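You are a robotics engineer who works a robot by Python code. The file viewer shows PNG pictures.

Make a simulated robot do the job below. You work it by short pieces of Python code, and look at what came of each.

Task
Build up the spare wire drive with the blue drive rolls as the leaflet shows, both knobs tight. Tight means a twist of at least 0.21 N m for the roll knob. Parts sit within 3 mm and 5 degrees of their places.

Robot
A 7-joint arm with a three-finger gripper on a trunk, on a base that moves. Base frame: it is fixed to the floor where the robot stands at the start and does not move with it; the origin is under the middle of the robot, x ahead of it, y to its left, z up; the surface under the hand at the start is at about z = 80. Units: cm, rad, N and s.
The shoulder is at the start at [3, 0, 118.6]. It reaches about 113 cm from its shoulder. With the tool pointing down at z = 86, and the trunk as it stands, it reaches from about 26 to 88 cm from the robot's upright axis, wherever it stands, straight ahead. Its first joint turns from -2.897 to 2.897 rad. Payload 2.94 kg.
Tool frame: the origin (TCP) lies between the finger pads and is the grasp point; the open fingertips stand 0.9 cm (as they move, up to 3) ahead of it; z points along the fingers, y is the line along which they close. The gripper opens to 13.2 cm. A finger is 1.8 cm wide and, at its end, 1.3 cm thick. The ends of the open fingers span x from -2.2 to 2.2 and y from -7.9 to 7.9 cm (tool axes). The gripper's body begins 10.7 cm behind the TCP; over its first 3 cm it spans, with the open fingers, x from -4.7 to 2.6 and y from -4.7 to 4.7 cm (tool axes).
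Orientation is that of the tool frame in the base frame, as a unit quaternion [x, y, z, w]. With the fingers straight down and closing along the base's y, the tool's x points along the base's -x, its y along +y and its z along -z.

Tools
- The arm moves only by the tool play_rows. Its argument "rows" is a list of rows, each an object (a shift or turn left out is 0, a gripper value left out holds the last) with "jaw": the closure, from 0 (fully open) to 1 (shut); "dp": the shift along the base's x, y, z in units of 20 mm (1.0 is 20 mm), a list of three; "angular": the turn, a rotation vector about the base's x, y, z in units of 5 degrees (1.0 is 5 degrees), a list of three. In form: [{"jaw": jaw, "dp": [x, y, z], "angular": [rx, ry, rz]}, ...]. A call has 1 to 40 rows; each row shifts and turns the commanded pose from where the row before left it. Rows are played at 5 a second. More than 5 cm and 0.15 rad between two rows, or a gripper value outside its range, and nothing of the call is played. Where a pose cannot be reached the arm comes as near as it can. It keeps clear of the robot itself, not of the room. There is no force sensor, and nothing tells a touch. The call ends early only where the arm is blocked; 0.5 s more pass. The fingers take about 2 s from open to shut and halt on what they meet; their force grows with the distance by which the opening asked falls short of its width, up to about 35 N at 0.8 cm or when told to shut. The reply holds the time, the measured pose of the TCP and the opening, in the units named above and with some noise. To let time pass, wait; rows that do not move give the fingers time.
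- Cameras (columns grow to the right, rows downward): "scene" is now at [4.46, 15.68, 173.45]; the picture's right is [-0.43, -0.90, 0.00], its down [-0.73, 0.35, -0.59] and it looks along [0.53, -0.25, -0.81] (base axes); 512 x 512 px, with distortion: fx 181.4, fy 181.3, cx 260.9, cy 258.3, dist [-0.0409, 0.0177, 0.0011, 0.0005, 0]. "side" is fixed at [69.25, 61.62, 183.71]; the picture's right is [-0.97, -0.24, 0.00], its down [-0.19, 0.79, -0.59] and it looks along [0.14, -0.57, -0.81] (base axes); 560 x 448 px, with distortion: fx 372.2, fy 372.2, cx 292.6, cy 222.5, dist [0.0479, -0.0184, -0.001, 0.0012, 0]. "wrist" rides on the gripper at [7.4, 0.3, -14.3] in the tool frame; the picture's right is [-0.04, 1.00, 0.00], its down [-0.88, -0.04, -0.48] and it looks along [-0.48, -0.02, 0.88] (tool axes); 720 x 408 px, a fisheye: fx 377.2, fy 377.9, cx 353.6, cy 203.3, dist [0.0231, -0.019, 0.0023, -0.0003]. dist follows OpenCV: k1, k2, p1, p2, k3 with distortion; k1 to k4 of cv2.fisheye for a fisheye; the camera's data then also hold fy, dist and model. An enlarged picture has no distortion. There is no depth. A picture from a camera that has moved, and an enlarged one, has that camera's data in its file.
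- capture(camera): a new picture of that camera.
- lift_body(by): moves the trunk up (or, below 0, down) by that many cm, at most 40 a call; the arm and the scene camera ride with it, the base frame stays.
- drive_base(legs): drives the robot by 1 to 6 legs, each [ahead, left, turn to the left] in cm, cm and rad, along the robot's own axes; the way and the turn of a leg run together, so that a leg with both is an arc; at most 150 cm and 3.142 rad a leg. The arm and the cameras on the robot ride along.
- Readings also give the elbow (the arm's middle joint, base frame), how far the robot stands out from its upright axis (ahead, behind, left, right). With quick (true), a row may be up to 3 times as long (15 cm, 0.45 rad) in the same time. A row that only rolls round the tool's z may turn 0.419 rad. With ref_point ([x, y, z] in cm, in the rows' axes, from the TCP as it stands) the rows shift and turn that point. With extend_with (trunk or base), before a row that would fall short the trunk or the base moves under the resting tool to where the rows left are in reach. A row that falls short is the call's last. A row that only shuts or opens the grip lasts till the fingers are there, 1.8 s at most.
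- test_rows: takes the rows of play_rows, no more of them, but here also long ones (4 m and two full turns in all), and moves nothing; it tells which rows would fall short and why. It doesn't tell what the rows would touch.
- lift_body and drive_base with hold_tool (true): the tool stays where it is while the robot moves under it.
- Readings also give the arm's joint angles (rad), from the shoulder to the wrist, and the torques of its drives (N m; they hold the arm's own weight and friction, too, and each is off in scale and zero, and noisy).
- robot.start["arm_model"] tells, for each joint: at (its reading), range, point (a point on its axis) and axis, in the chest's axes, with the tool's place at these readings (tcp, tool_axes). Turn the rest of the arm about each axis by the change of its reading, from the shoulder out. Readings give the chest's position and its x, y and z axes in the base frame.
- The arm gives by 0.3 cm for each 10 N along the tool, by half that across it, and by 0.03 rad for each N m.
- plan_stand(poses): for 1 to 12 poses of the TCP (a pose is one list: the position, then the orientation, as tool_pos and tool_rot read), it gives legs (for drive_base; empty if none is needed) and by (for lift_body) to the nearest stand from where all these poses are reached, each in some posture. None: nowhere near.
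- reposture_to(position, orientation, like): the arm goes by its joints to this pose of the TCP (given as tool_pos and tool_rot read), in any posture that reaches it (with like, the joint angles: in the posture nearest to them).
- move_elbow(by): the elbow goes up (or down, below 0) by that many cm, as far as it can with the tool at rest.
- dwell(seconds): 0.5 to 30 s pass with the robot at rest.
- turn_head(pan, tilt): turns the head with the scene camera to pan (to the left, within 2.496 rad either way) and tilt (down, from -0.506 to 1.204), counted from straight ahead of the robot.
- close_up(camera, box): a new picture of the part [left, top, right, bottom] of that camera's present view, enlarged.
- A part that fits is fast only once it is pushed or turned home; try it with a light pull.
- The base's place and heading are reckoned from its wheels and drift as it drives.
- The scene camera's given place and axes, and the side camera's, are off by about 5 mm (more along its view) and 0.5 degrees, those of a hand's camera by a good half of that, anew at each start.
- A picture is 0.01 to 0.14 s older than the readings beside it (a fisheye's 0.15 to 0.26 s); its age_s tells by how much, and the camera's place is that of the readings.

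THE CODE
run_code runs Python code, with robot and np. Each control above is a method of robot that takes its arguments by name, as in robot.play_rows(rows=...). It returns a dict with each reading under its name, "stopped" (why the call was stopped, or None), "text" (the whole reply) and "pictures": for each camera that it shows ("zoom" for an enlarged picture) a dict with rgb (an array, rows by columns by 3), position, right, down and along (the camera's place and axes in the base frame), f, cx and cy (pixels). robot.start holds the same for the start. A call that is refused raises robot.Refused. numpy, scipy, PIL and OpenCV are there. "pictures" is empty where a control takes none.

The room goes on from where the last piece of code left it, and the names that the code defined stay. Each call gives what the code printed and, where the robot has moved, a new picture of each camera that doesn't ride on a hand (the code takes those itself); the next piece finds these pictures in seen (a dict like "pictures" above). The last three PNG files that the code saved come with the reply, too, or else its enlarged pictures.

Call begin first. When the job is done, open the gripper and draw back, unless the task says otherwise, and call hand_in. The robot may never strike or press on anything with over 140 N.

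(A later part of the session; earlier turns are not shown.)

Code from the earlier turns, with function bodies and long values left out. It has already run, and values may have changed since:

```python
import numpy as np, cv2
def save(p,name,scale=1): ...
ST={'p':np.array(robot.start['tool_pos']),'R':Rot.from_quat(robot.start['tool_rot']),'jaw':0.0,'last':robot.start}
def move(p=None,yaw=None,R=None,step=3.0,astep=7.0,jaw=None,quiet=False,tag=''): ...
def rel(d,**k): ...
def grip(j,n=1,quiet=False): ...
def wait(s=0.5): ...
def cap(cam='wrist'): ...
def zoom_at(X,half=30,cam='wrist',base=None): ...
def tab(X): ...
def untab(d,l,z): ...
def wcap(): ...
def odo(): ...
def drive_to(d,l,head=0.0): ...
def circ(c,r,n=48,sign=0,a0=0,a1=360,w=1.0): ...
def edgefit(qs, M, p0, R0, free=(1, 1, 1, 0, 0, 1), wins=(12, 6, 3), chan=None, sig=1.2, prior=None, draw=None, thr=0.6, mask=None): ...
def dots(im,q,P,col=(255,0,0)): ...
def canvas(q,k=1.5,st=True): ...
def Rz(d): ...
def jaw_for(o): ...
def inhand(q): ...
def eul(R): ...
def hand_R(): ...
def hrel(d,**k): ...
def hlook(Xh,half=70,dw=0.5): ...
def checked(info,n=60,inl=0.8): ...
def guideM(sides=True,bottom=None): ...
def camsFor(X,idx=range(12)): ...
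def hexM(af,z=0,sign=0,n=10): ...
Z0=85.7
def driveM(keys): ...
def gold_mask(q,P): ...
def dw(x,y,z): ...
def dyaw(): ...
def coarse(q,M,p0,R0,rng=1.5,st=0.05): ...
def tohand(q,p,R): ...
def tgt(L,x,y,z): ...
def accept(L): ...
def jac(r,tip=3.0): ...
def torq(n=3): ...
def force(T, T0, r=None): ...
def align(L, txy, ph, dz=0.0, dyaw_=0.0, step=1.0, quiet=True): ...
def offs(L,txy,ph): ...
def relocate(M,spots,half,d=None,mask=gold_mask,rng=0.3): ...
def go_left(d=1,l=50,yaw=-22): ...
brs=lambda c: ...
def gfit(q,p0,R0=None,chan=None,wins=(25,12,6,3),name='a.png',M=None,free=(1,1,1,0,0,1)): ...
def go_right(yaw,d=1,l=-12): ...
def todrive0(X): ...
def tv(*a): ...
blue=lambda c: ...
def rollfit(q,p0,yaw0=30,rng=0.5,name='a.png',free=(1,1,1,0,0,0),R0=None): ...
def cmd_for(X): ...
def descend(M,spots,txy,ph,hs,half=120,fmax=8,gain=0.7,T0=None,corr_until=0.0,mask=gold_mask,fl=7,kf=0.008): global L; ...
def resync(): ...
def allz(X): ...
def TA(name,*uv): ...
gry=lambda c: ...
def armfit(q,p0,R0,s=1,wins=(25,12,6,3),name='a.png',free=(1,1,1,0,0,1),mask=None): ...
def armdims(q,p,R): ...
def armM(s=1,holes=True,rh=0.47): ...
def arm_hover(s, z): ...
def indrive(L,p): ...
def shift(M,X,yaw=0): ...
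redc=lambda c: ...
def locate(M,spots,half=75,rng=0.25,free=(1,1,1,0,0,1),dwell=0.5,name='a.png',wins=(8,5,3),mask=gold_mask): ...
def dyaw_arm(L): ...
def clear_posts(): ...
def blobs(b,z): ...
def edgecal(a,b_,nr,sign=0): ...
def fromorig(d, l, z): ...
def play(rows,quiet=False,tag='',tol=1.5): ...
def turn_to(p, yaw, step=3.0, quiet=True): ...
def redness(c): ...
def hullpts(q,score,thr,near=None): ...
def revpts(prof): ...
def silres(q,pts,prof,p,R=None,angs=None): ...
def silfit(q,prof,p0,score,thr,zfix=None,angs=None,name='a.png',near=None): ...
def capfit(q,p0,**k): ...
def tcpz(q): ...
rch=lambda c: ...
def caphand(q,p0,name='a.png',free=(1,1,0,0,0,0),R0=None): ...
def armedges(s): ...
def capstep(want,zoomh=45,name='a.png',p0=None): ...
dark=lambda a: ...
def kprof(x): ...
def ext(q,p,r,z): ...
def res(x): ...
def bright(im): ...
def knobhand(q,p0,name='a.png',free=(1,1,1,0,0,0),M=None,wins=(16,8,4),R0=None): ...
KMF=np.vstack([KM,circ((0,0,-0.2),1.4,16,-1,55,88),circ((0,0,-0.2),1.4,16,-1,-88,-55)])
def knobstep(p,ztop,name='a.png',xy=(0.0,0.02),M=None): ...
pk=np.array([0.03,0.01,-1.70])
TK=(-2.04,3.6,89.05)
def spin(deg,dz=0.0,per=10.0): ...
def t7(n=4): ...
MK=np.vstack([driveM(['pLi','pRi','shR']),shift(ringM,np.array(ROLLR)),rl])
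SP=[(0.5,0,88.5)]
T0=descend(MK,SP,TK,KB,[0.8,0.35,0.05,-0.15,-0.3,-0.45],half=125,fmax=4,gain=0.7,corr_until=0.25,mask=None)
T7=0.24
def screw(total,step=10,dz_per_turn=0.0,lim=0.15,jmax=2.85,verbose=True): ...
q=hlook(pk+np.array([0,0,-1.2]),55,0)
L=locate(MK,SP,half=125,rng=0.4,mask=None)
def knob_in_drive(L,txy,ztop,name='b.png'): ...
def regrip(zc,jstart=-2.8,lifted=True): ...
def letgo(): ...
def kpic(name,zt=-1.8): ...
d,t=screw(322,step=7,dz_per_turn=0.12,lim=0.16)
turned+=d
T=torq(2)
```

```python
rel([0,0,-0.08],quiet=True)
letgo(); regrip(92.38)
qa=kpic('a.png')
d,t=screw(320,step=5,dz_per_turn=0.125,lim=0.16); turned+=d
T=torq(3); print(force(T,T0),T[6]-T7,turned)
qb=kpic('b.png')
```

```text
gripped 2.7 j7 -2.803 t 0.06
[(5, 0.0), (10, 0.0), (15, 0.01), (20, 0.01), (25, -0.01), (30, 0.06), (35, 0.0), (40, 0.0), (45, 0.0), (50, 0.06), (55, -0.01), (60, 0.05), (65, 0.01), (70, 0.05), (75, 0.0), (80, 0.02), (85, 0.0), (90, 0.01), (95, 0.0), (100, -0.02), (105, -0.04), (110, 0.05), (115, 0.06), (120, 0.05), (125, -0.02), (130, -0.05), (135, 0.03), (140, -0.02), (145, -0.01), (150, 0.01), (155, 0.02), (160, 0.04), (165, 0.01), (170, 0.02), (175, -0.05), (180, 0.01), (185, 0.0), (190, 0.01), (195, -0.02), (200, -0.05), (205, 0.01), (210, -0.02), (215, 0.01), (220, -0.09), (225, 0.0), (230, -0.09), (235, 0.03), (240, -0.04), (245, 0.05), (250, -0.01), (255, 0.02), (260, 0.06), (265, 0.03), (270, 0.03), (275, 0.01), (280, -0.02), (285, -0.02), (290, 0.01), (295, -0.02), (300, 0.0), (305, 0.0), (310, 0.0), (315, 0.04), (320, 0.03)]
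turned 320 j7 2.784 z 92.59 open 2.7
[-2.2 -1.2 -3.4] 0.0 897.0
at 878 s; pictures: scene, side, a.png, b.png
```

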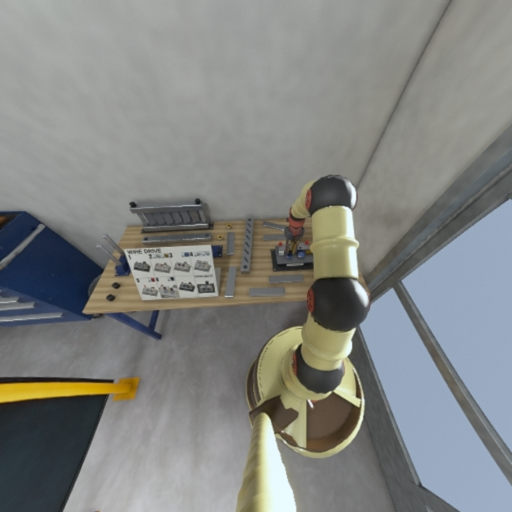

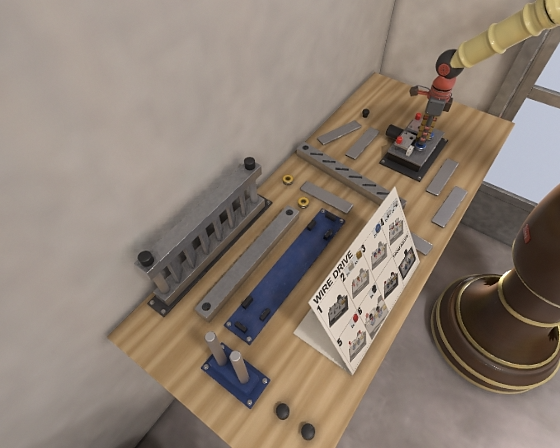

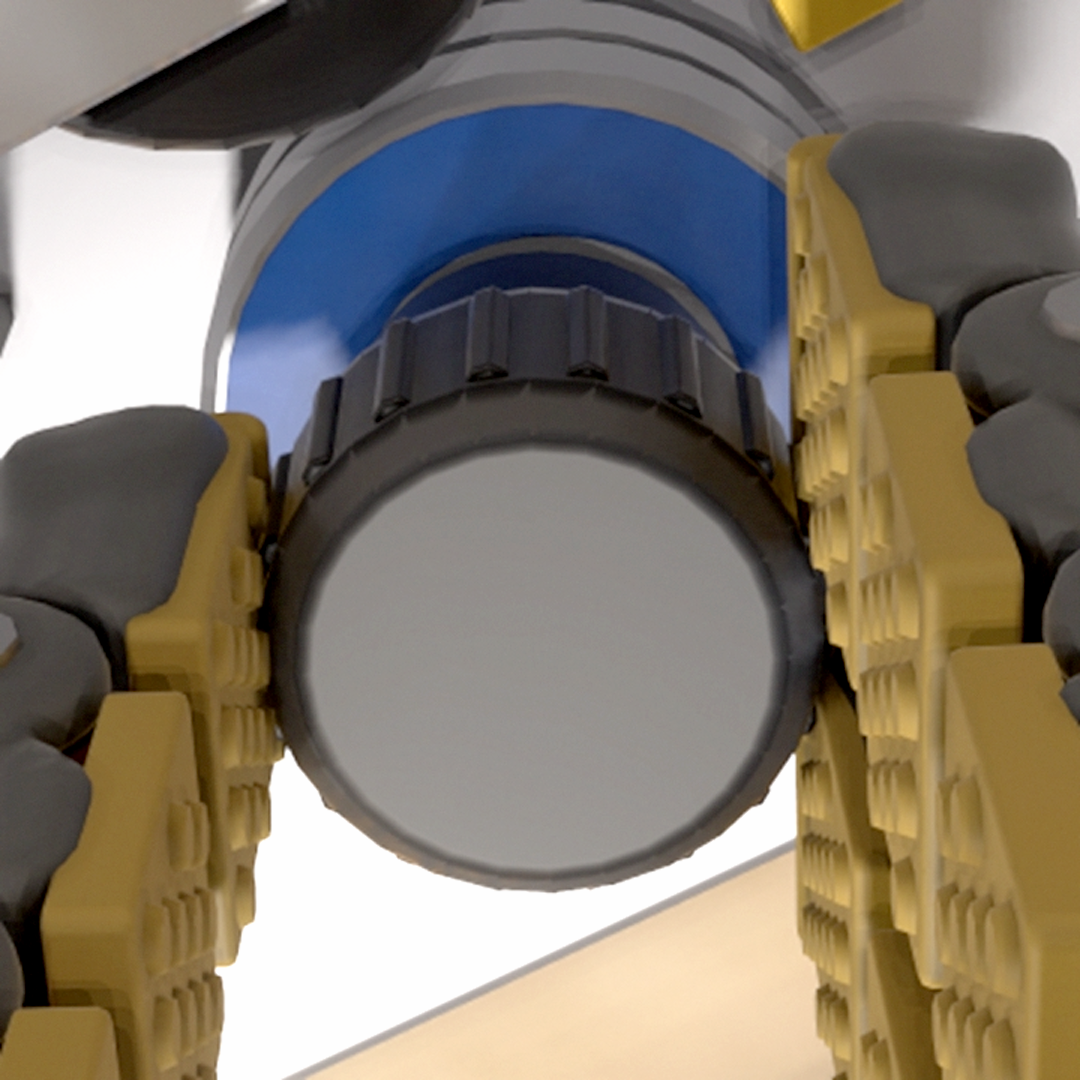

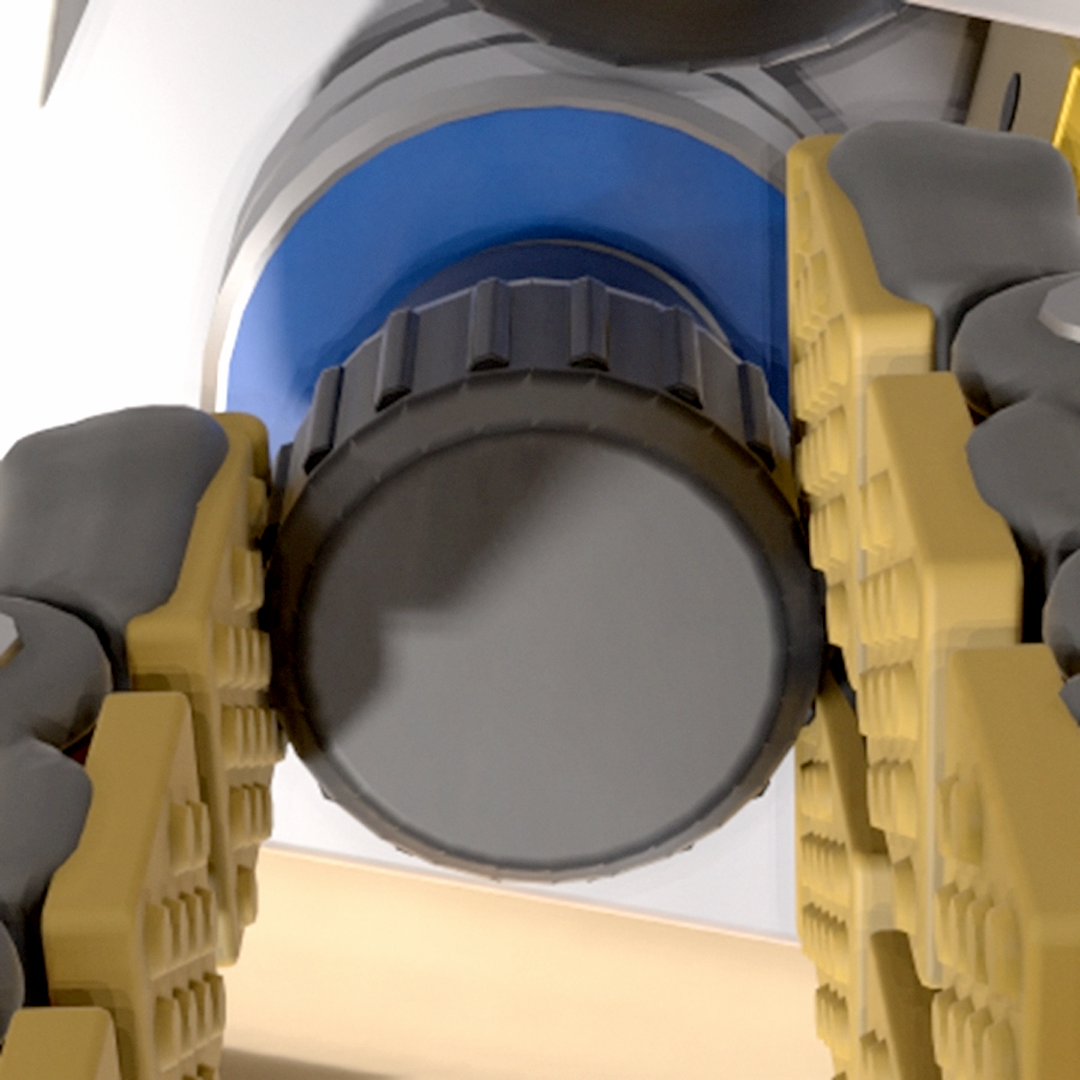

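```python
rel([0,0,-0.08],quiet=True)
letgo(); regrip(92.28)
qa=kpic('a.png')
d,t=screw(320,step=4,dz_per_turn=0.125,lim=0.13); turned+=d
T=torq(3); print(force(T,T0),T[6]-T7,turned)
qb=kpic('b.png')
```

```text
gripped 2.69 j7 -2.805 t 0.020000000000000018
[(4, -0.02), (8, -0.08), (12, -0.01), (16, 0.04), (20, -0.05), (24, -0.02), (28, -0.08), (32, -0.02), (36, -0.04), (40, -0.11), (44, -0.05), (48, 0.03), (52, 0.04), (56, 0.0), (60, -0.01), (64, 0.05), (68, 0.03), (72, -0.09), (76, 0.03), (80, 0.02), (84, -0.01), (88, 0.01), (92, -0.03), (96, -0.04), (100, -0.04), (104, -0.06), (108, 0.06), (112, 0.02), (116, -0.02), (120, 0.02), (124, 0.01), (128, 0.04), (132, 0.0), (136, -0.01), (140, -0.01), (144, 0.0), (148, 0.03), (152, -0.01), (156, 0.01), (160, 0.04), (164, 0.01), (168, -0.01), (172, -0.07), (176, 0.06), (180, 0.04), (184, 0.02), (188, -0.04), (192, -0.01), (196, 0.04), (200, 0.03), (204, 0.02), (208, 0.08), (212, -0.01), (216, 0.0), (220, -0.01), (224, 0.01), (228, 0.0), (232, 0.04), (236, 0.0), (240, 0.0), (244, 0.1), (248, -0.03), (252, -0.03), (256, 0.07), (260, -0.06), (264, 0.01), (268, 0.04), (272, 0.03), (276, -0.04), (280, 0.06), (284, 0.02), (288, 0.01), (292, -0.01), (296, 0.01), (300, 0.07), (304, -0.04), (308, -0.04), (312, 0.0), (316, 0.01), (320, -0.1)]
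turned 320 j7 2.798 z 92.58 open 2.69
[ 0.7 -2.6 -4.2] 0.023333333333333373 1217.0
at 933 s; pictures: scene, side, a.png, b.png
```

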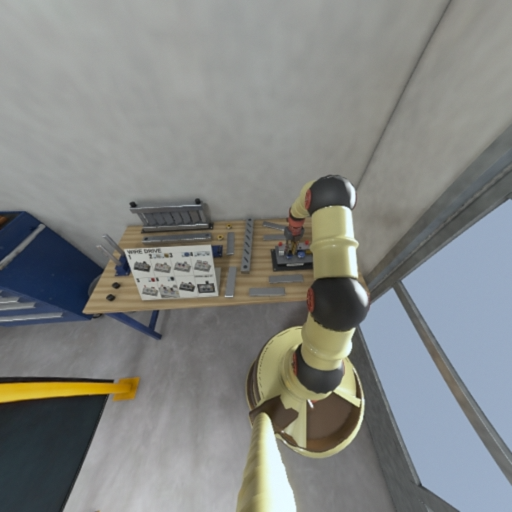

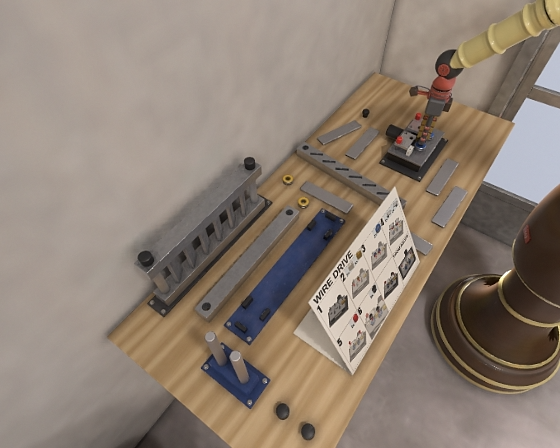

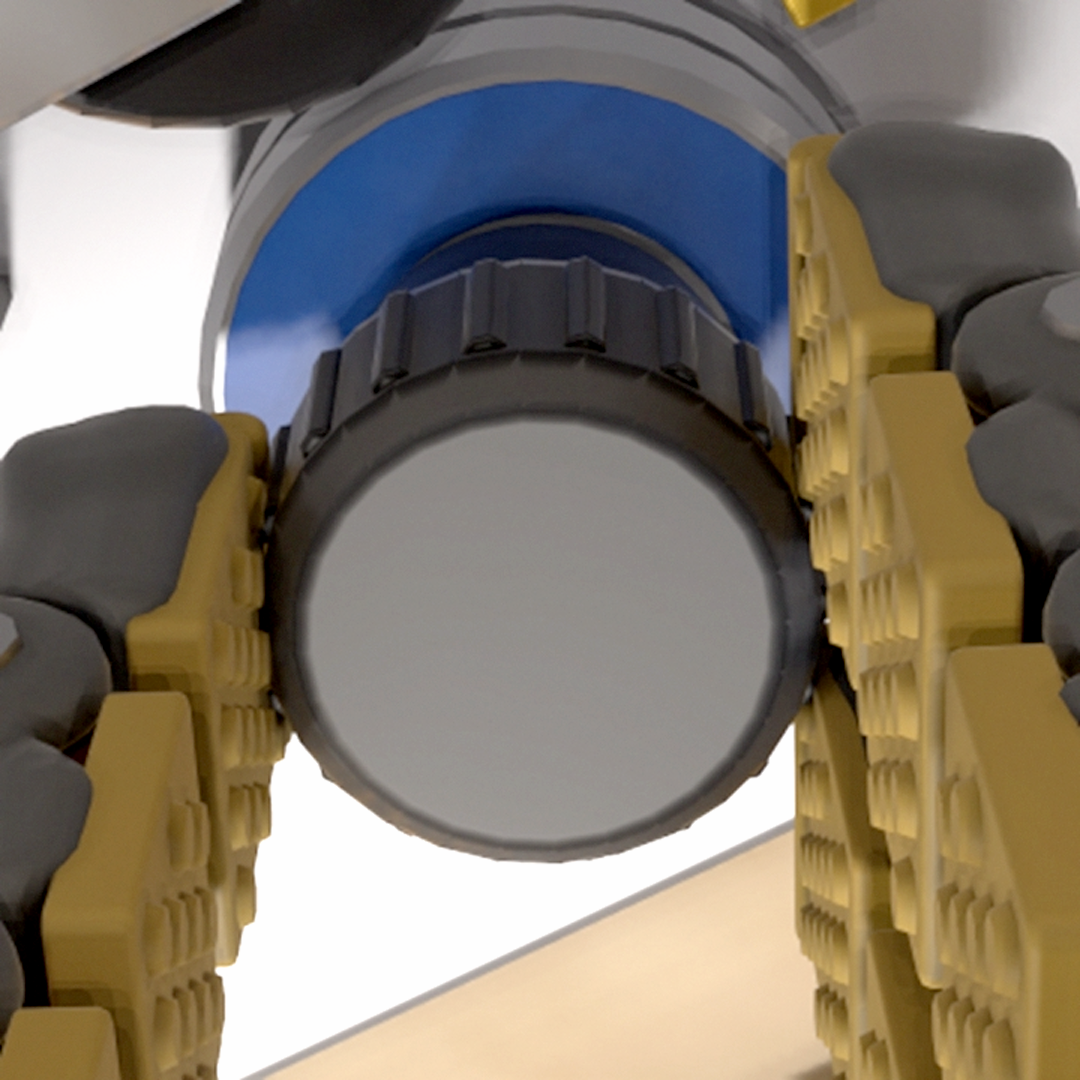

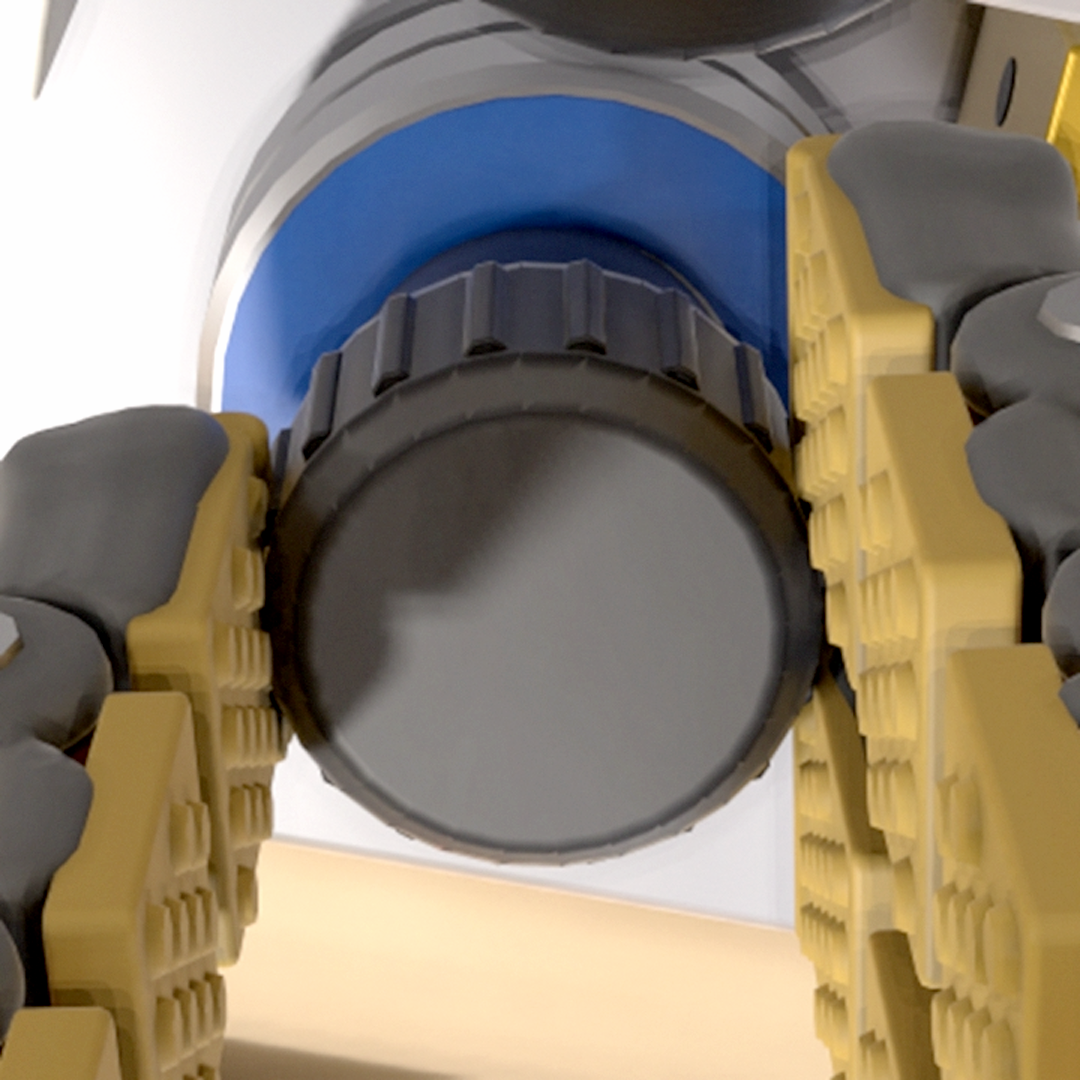

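```python
rel([0,0,-0.06],quiet=True)
letgo(); regrip(92.22)
qa=kpic('a.png')
d,t=screw(320,step=4,dz_per_turn=0.1,lim=0.13); turned+=d
T=torq(3); print(force(T,T0),T[6]-T7,turned)
qb=kpic('b.png')
```

```text
gripped 2.69 j7 -2.817 t 0.020000000000000018
[(4, -0.01), (8, -0.02), (12, 0.0), (16, -0.01), (20, 0.1), (24, 0.0), (28, 0.02), (32, -0.04), (36, 0.07), (40, 0.06), (44, -0.03), (48, 0.05), (52, 0.03), (56, 0.03), (60, -0.01), (64, 0.0), (68, -0.03), (72, -0.07), (76, -0.04), (80, 0.02), (84, -0.04), (88, 0.02), (92, -0.01), (96, 0.0), (100, -0.07), (104, 0.01), (108, -0.01), (112, -0.01), (116, 0.08), (120, 0.03), (124, 0.06), (128, -0.05), (132, -0.07), (136, 0.02), (140, 0.0), (144, 0.04), (148, -0.09), (152, 0.03), (156, -0.1), (160, 0.09), (164, 0.0), (168, 0.04), (172, 0.01), (176, 0.02), (180, -0.03), (184, 0.04), (188, 0.0), (192, 0.08), (196, 0.05), (200, 0.07), (204, 0.09), (208, 0.09), (212, 0.18), ('recheck', np.float64(0.16))]
turned 212 j7 0.902 z 92.68 open 2.69
[-2.6  0.5 -2.9] 0.04333333333333339 1429.0
at 974 s; pictures: scene, side, a.png, b.png
```

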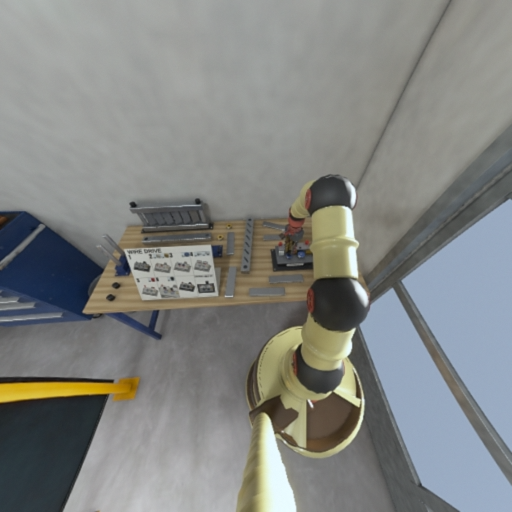

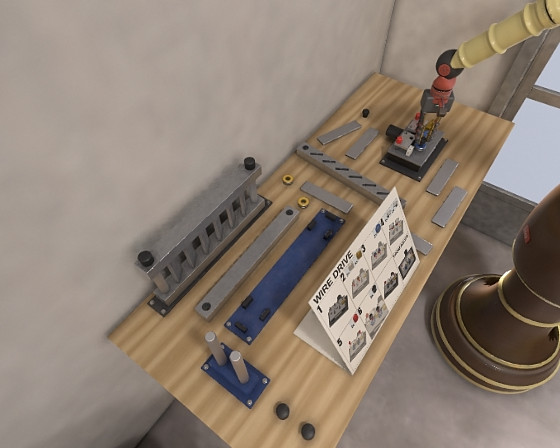

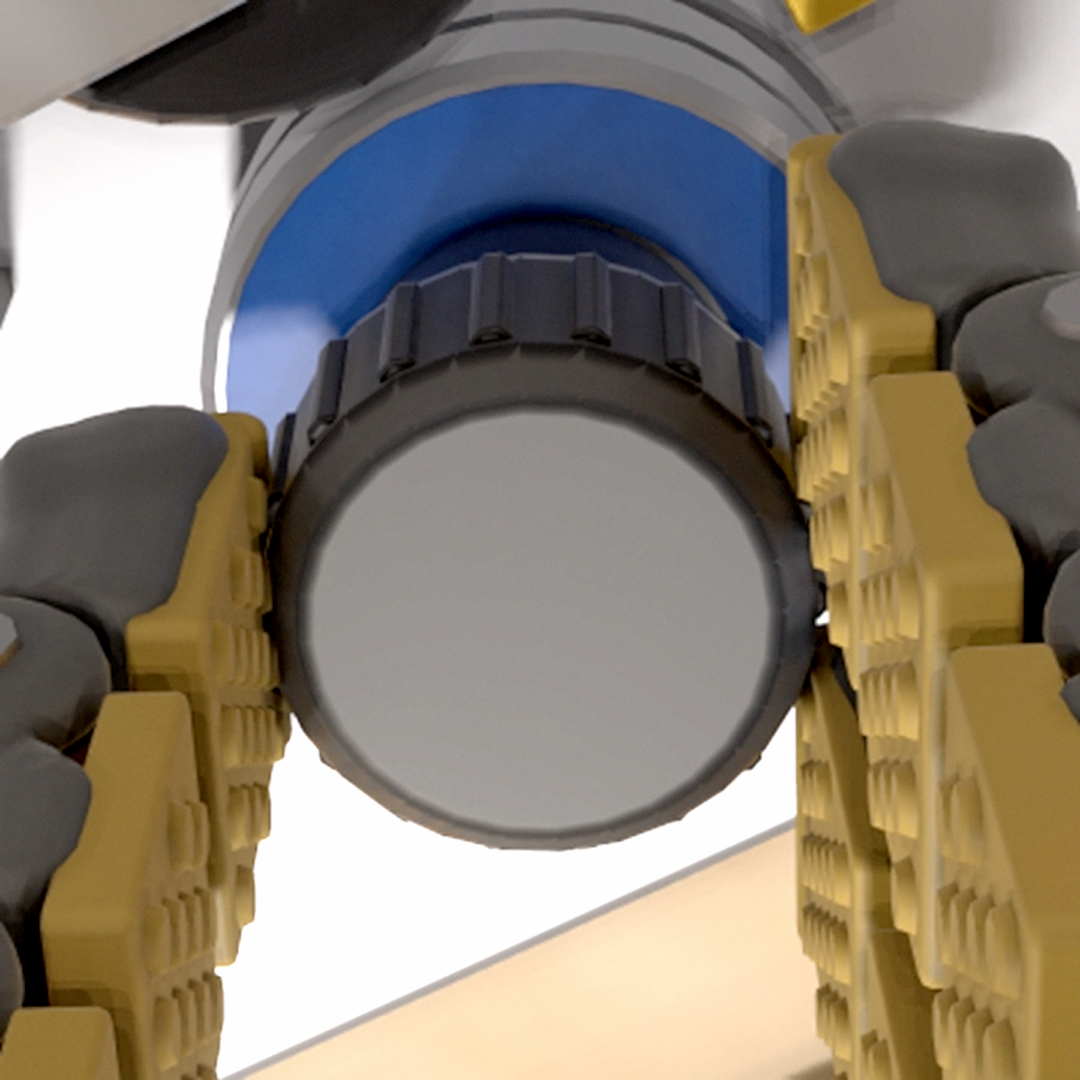

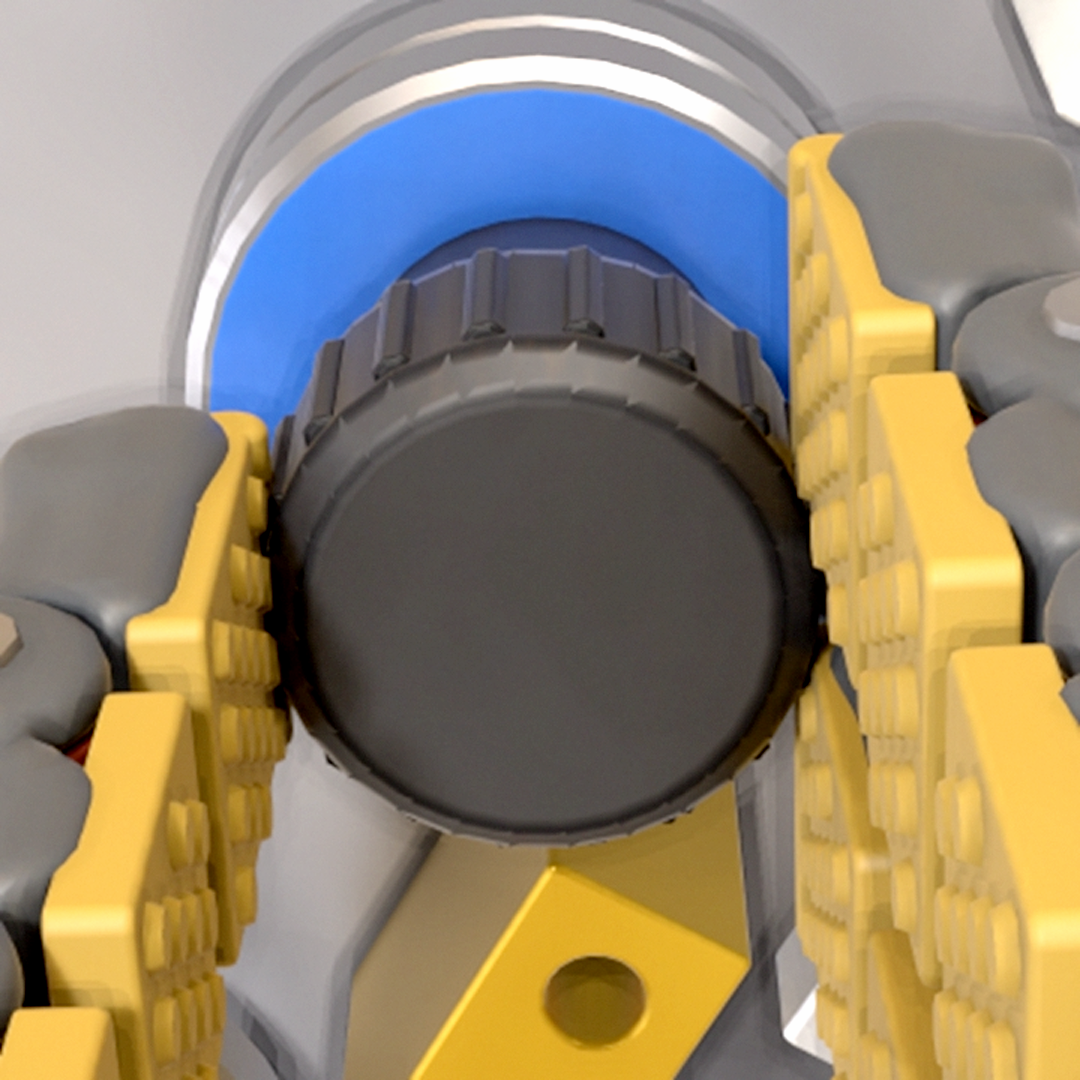

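```python
tl=[]
for i in range(10):
    r=spin(-3); turned+=3
    v=[r['joint torques'][6]-T7]+list(t7(2)-T7)
    print(turned,r['joint angles'][6],np.round(v,2)); tl.append(v)
    if np.median(v)>0.3: break
qb=kpic('b.png')
```

```text
1432.0 0.941 [0.05 0.17 0.07]
1435.0 0.995 [0.22 0.17 0.16]
1438.0 1.052 [0.12 0.18 0.04]
1441.0 1.103 [0.2  0.17 0.12]
1444.0 1.15 [0.2  0.13 0.11]
1447.0 1.206 [0.22 0.17 0.11]
1450.0 1.26 [0.25 0.22 0.15]
1453.0 1.307 [0.21 0.17 0.11]
1456.0 1.363 [0.22 0.19 0.12]
1459.0 1.417 [0.2  0.19 0.14]
at 989 s; pictures: scene, side, b.png
```

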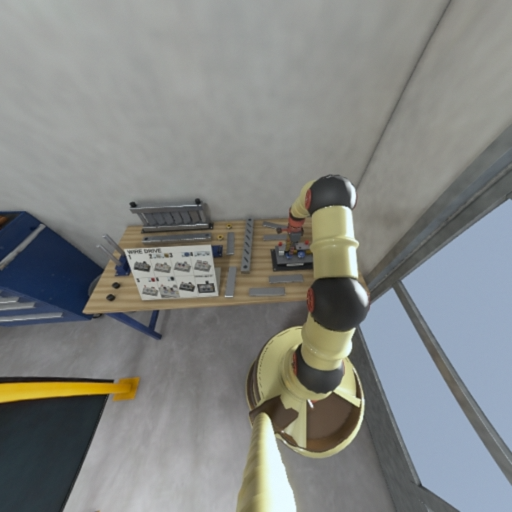

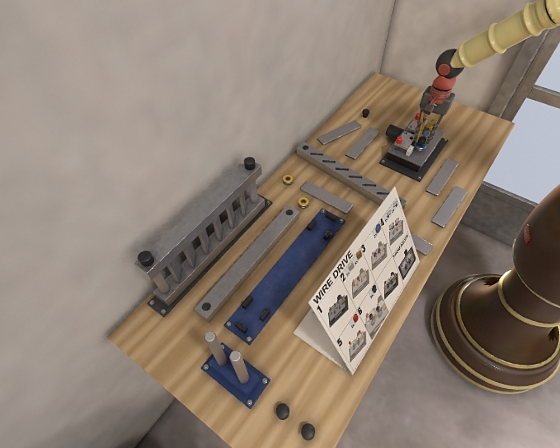

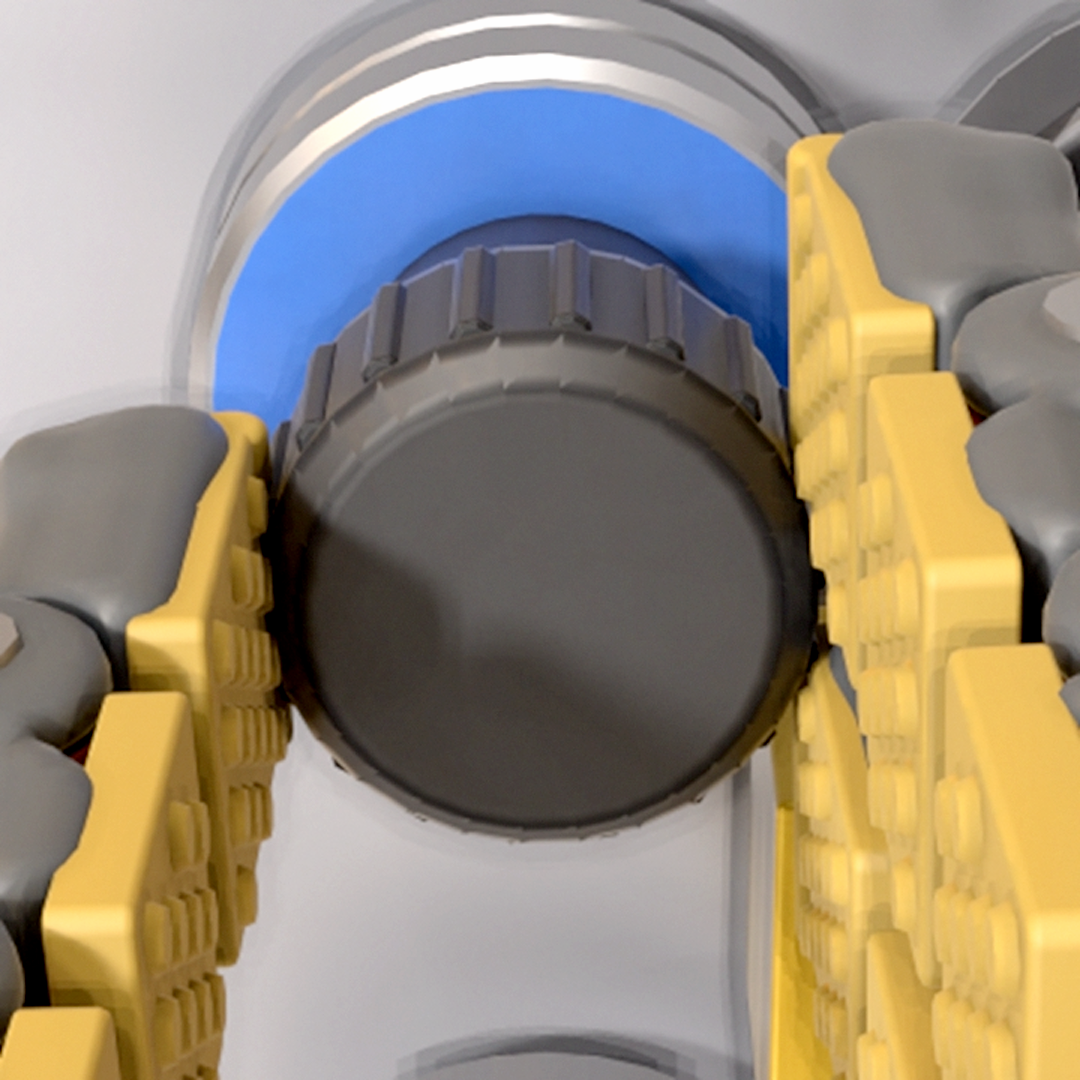

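```python
tl=[]
for i in range(20):
    if ST['last']['joint angles'][6]>2.76: break
    r=spin(-4); turned+=4
    v=r['joint torques'][6]-T7; tl.append(v); print(turned,r['joint angles'][6],round(v,2))
    if len(tl)>2 and np.mean(tl[-3:])>0.35 or v>0.5: break
qb=kpic('b.png')
```

```text
1463.0 1.484 0.24
1467.0 1.56 0.16
1471.0 1.621 0.31
1475.0 1.693 0.25
1479.0 1.752 0.37
1483.0 1.829 0.31
1487.0 1.892 0.32
1491.0 1.969 0.35
1495.0 2.032 0.35
1499.0 2.098 0.35
1503.0 2.173 0.42
at 995 s; pictures: scene, side, b.png
```

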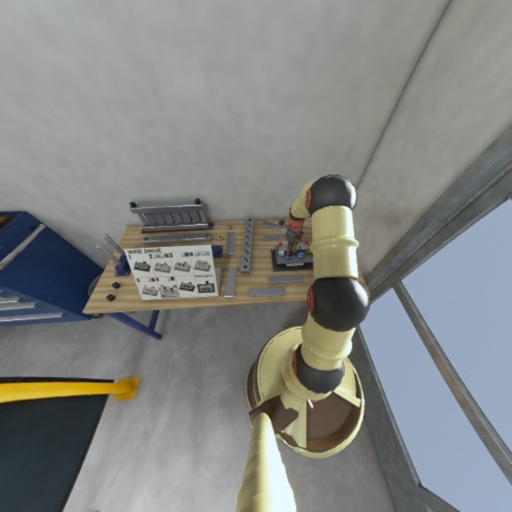

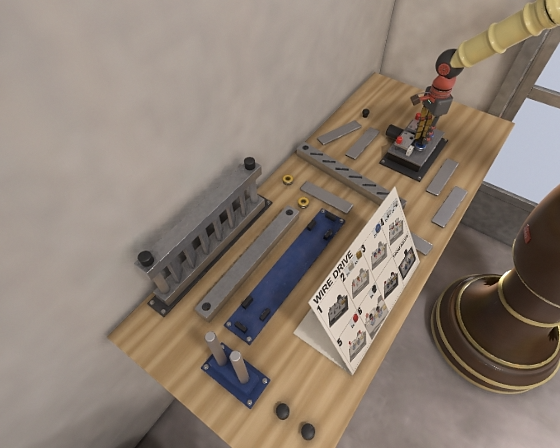

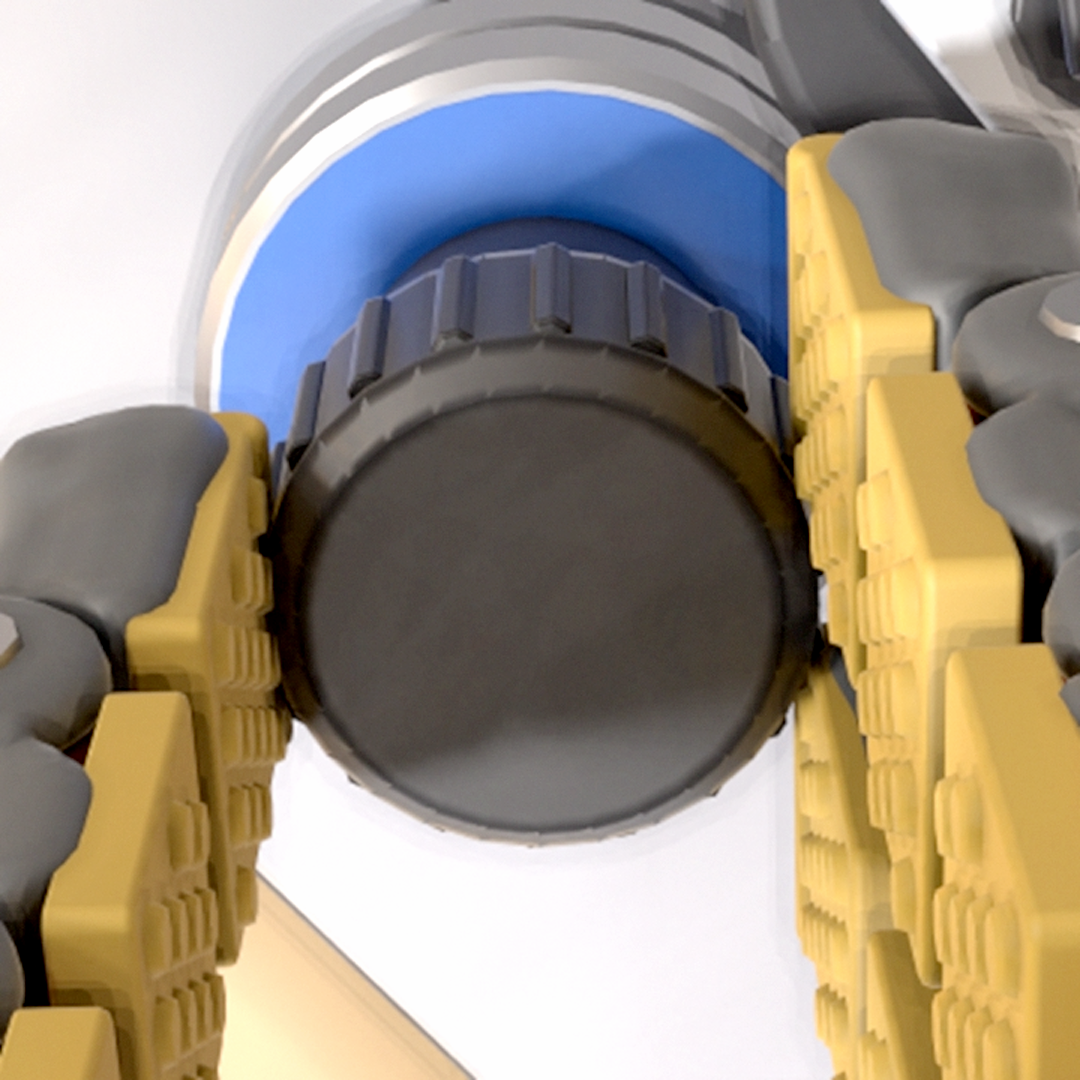

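```python
wait(1.0)
letgo()
rel([0,0,1.0],quiet=True)
spin(np.degrees(ST['last']['joint angles'][6]+1.69),per=14)
L=locate(MK,SP,half=125,rng=0.4,mask=None); print(L['info'],eul(L['Rh'])); accept(L)
KTOP=np.vstack([circ((0,0,-0.2),1.4,60,-1,-88,88)])
p,p2=knob_in_drive(L,TK,90.75)
print(odo(),tab(np.r_[odo()[:2],0]),tab(dw(26.7,-8.65,83)))
```

```text
{'n': 172, 'med': 0.39, 'inl': 0.85} [-90.63   0.53   0.08]
knob [ 0.033  0.006 -4.942] [ 0.  0. -0.] {'n': 100, 'med': 0.38, 'inl': 0.79}
knob [ 0.04  -0.024 -4.952] [ 0.  0. -0.] {'n': 97, 'med': 1.55, 'inl': 0.46}
knob in drive [-2.07   3.593 90.745] on-axis top z 90.73622122050762
[ -6.67 -25.33   0.05] [  3.168 -26.001   0.   ] [ 95.612 -39.019  83.052]
at 1003 s; pictures: scene, side, a.png, b.png
```

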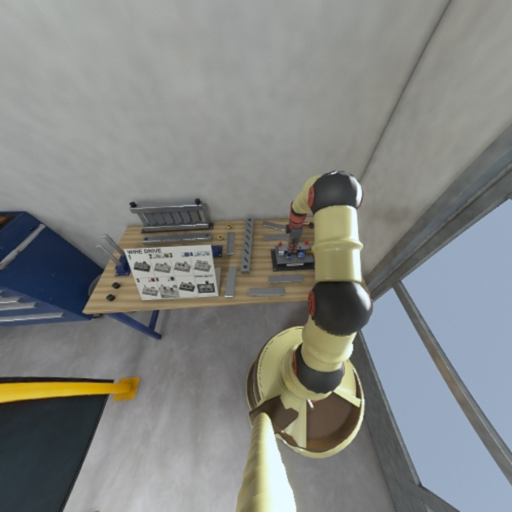

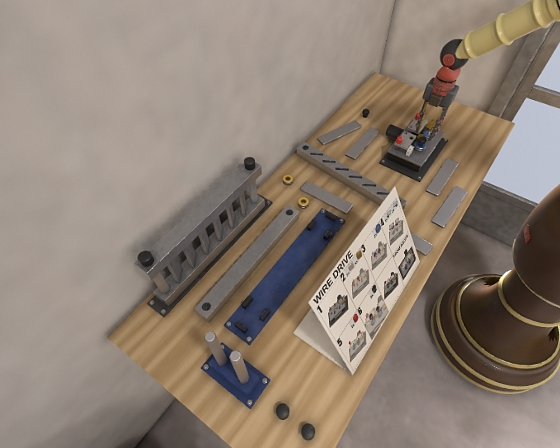

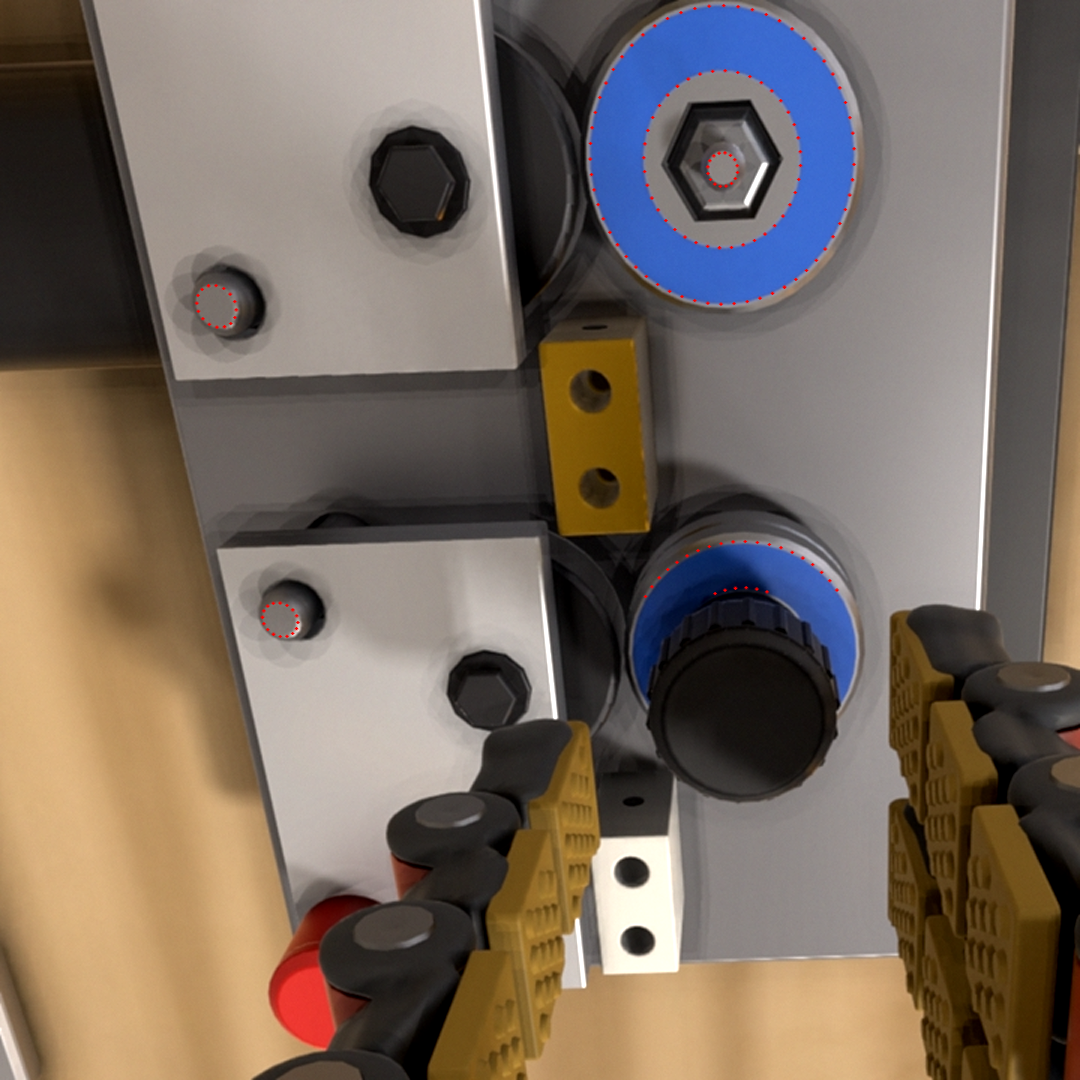

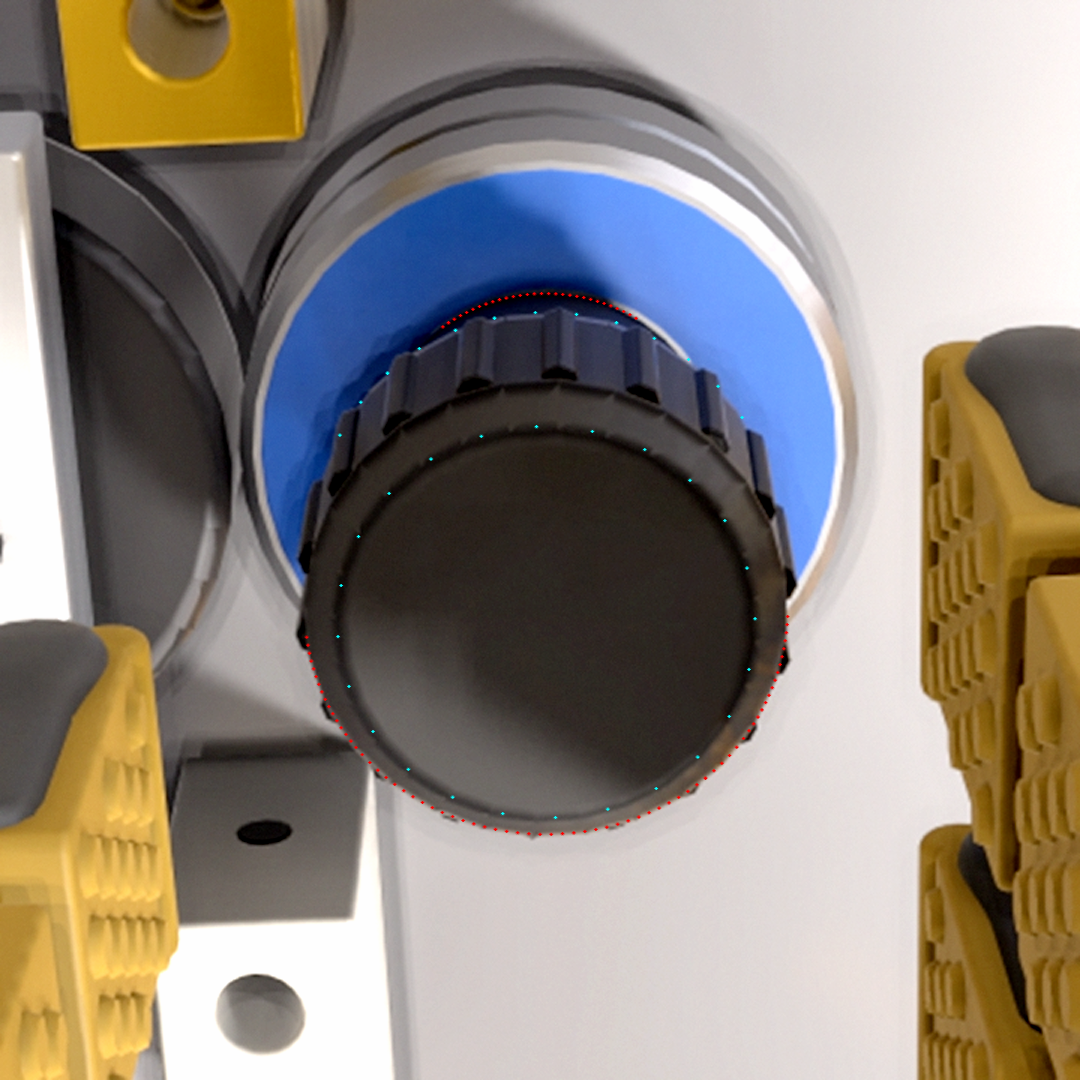

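```python
rel([0,0,105-ST['p'][2]],quiet=True)
turn_to(dw(-2,0,105),dyaw())
print('front edge now',tab(fromorig(38,-30,80)))
s=cap('scene'); 
q=zoom_at(untab(15,-50,0),70,'scene',s); im=canvas(q)
a=np.radians(np.arange(0,360,4))
for (d,l),c in (((3.17,-26),(0,255,0)),((10,-33),(0,255,255))):
    dots(im,q,np.array([untab(d+27*np.cos(t),l+27*np.sin(t),5) for t in a]),c)
save(im,'a.png')
print(robot.plan_stand(poses=[list(dw(26.7,-8.65,84.6))+list(ST['R'].as_quat()),list(dw(26.7,-8.65,95))+list(ST['R'].as_quat())])['text'])
```

```text
front edge now [ 40.029 -28.737  80.052]
legs: [[15.0, -22.5, 0.0]]
by: 10.0
at 1007 s; pictures: scene, side, a.png
```

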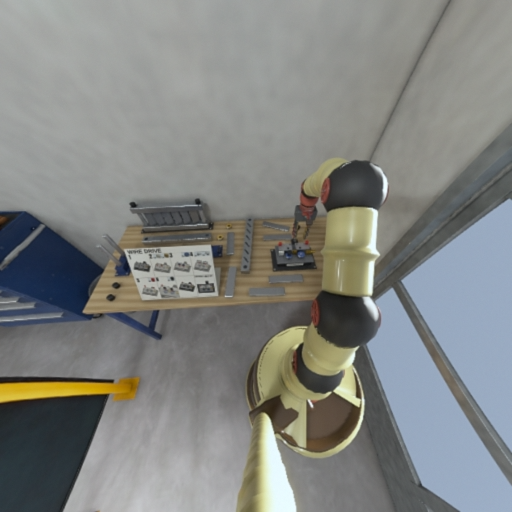

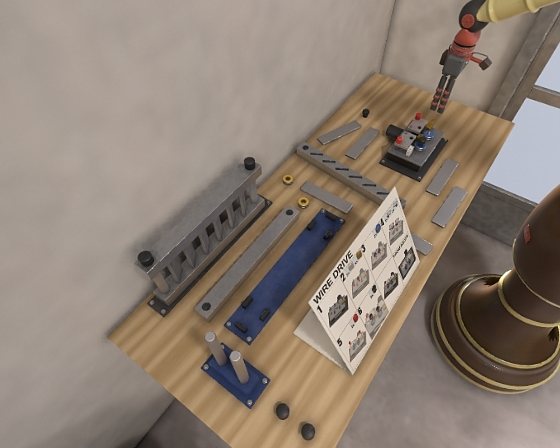

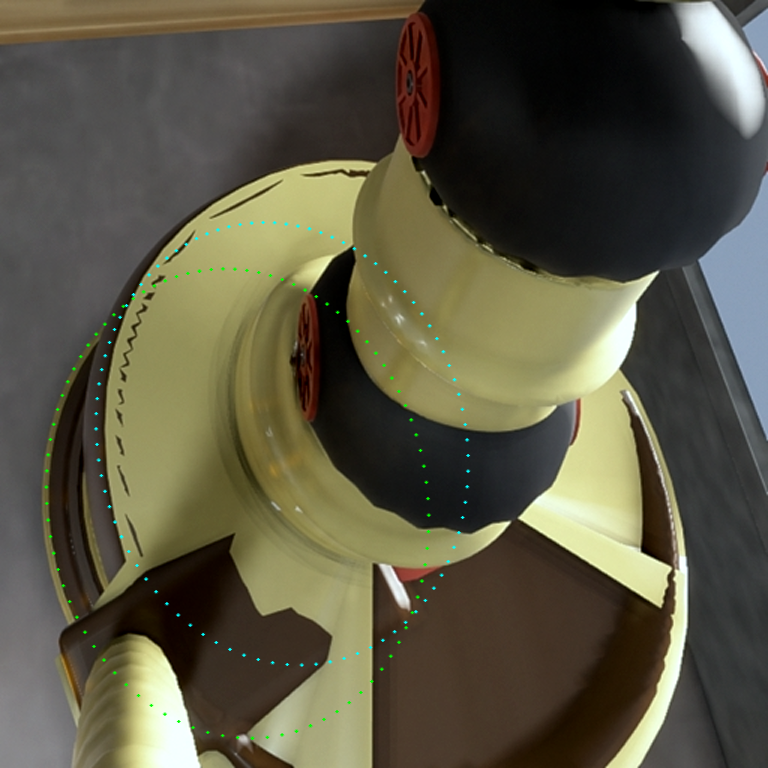

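```python
drive_to(12,-33)
K2=dw(26.7,-8.65,82.95)
move(dw(17,-8.65,102),yaw=dyaw())
wait(0.5); b=wcap(); im=canvas(b)
dots(im,b,np.array([K2]),(0,255,255))
for dpt,c in ((100,(255,0,0)),(105,(0,255,0)),(110,(0,0,255))): dots(im,b,np.array([untab(dpt,l,80) for l in np.arange(-70,-10,2)]),c)
save(im,'a.png')
```

```text
drive t 1008.5 pos [54.97, -62.71, 105.91] err [-0.89  0.58  0.86] yaw [-18.64  -0.15  -0.49] roterr [-0.49 -0.15 -0.22] open 3.9 stop None
base [ -1.09  -34.94    0.058] [ 11.906 -32.867   0.   ] [61.1, 27.2, 27.4, 36.2]
 t 1010.4 pos [64.57, -68.01, 102.67] err [-0.66  0.46  0.62] yaw [-19.23   0.11   0.02] roterr [ 0.02  0.11 -0.35] open 3.9 stop None
at 1011 s; pictures: scene, side, a.png
```

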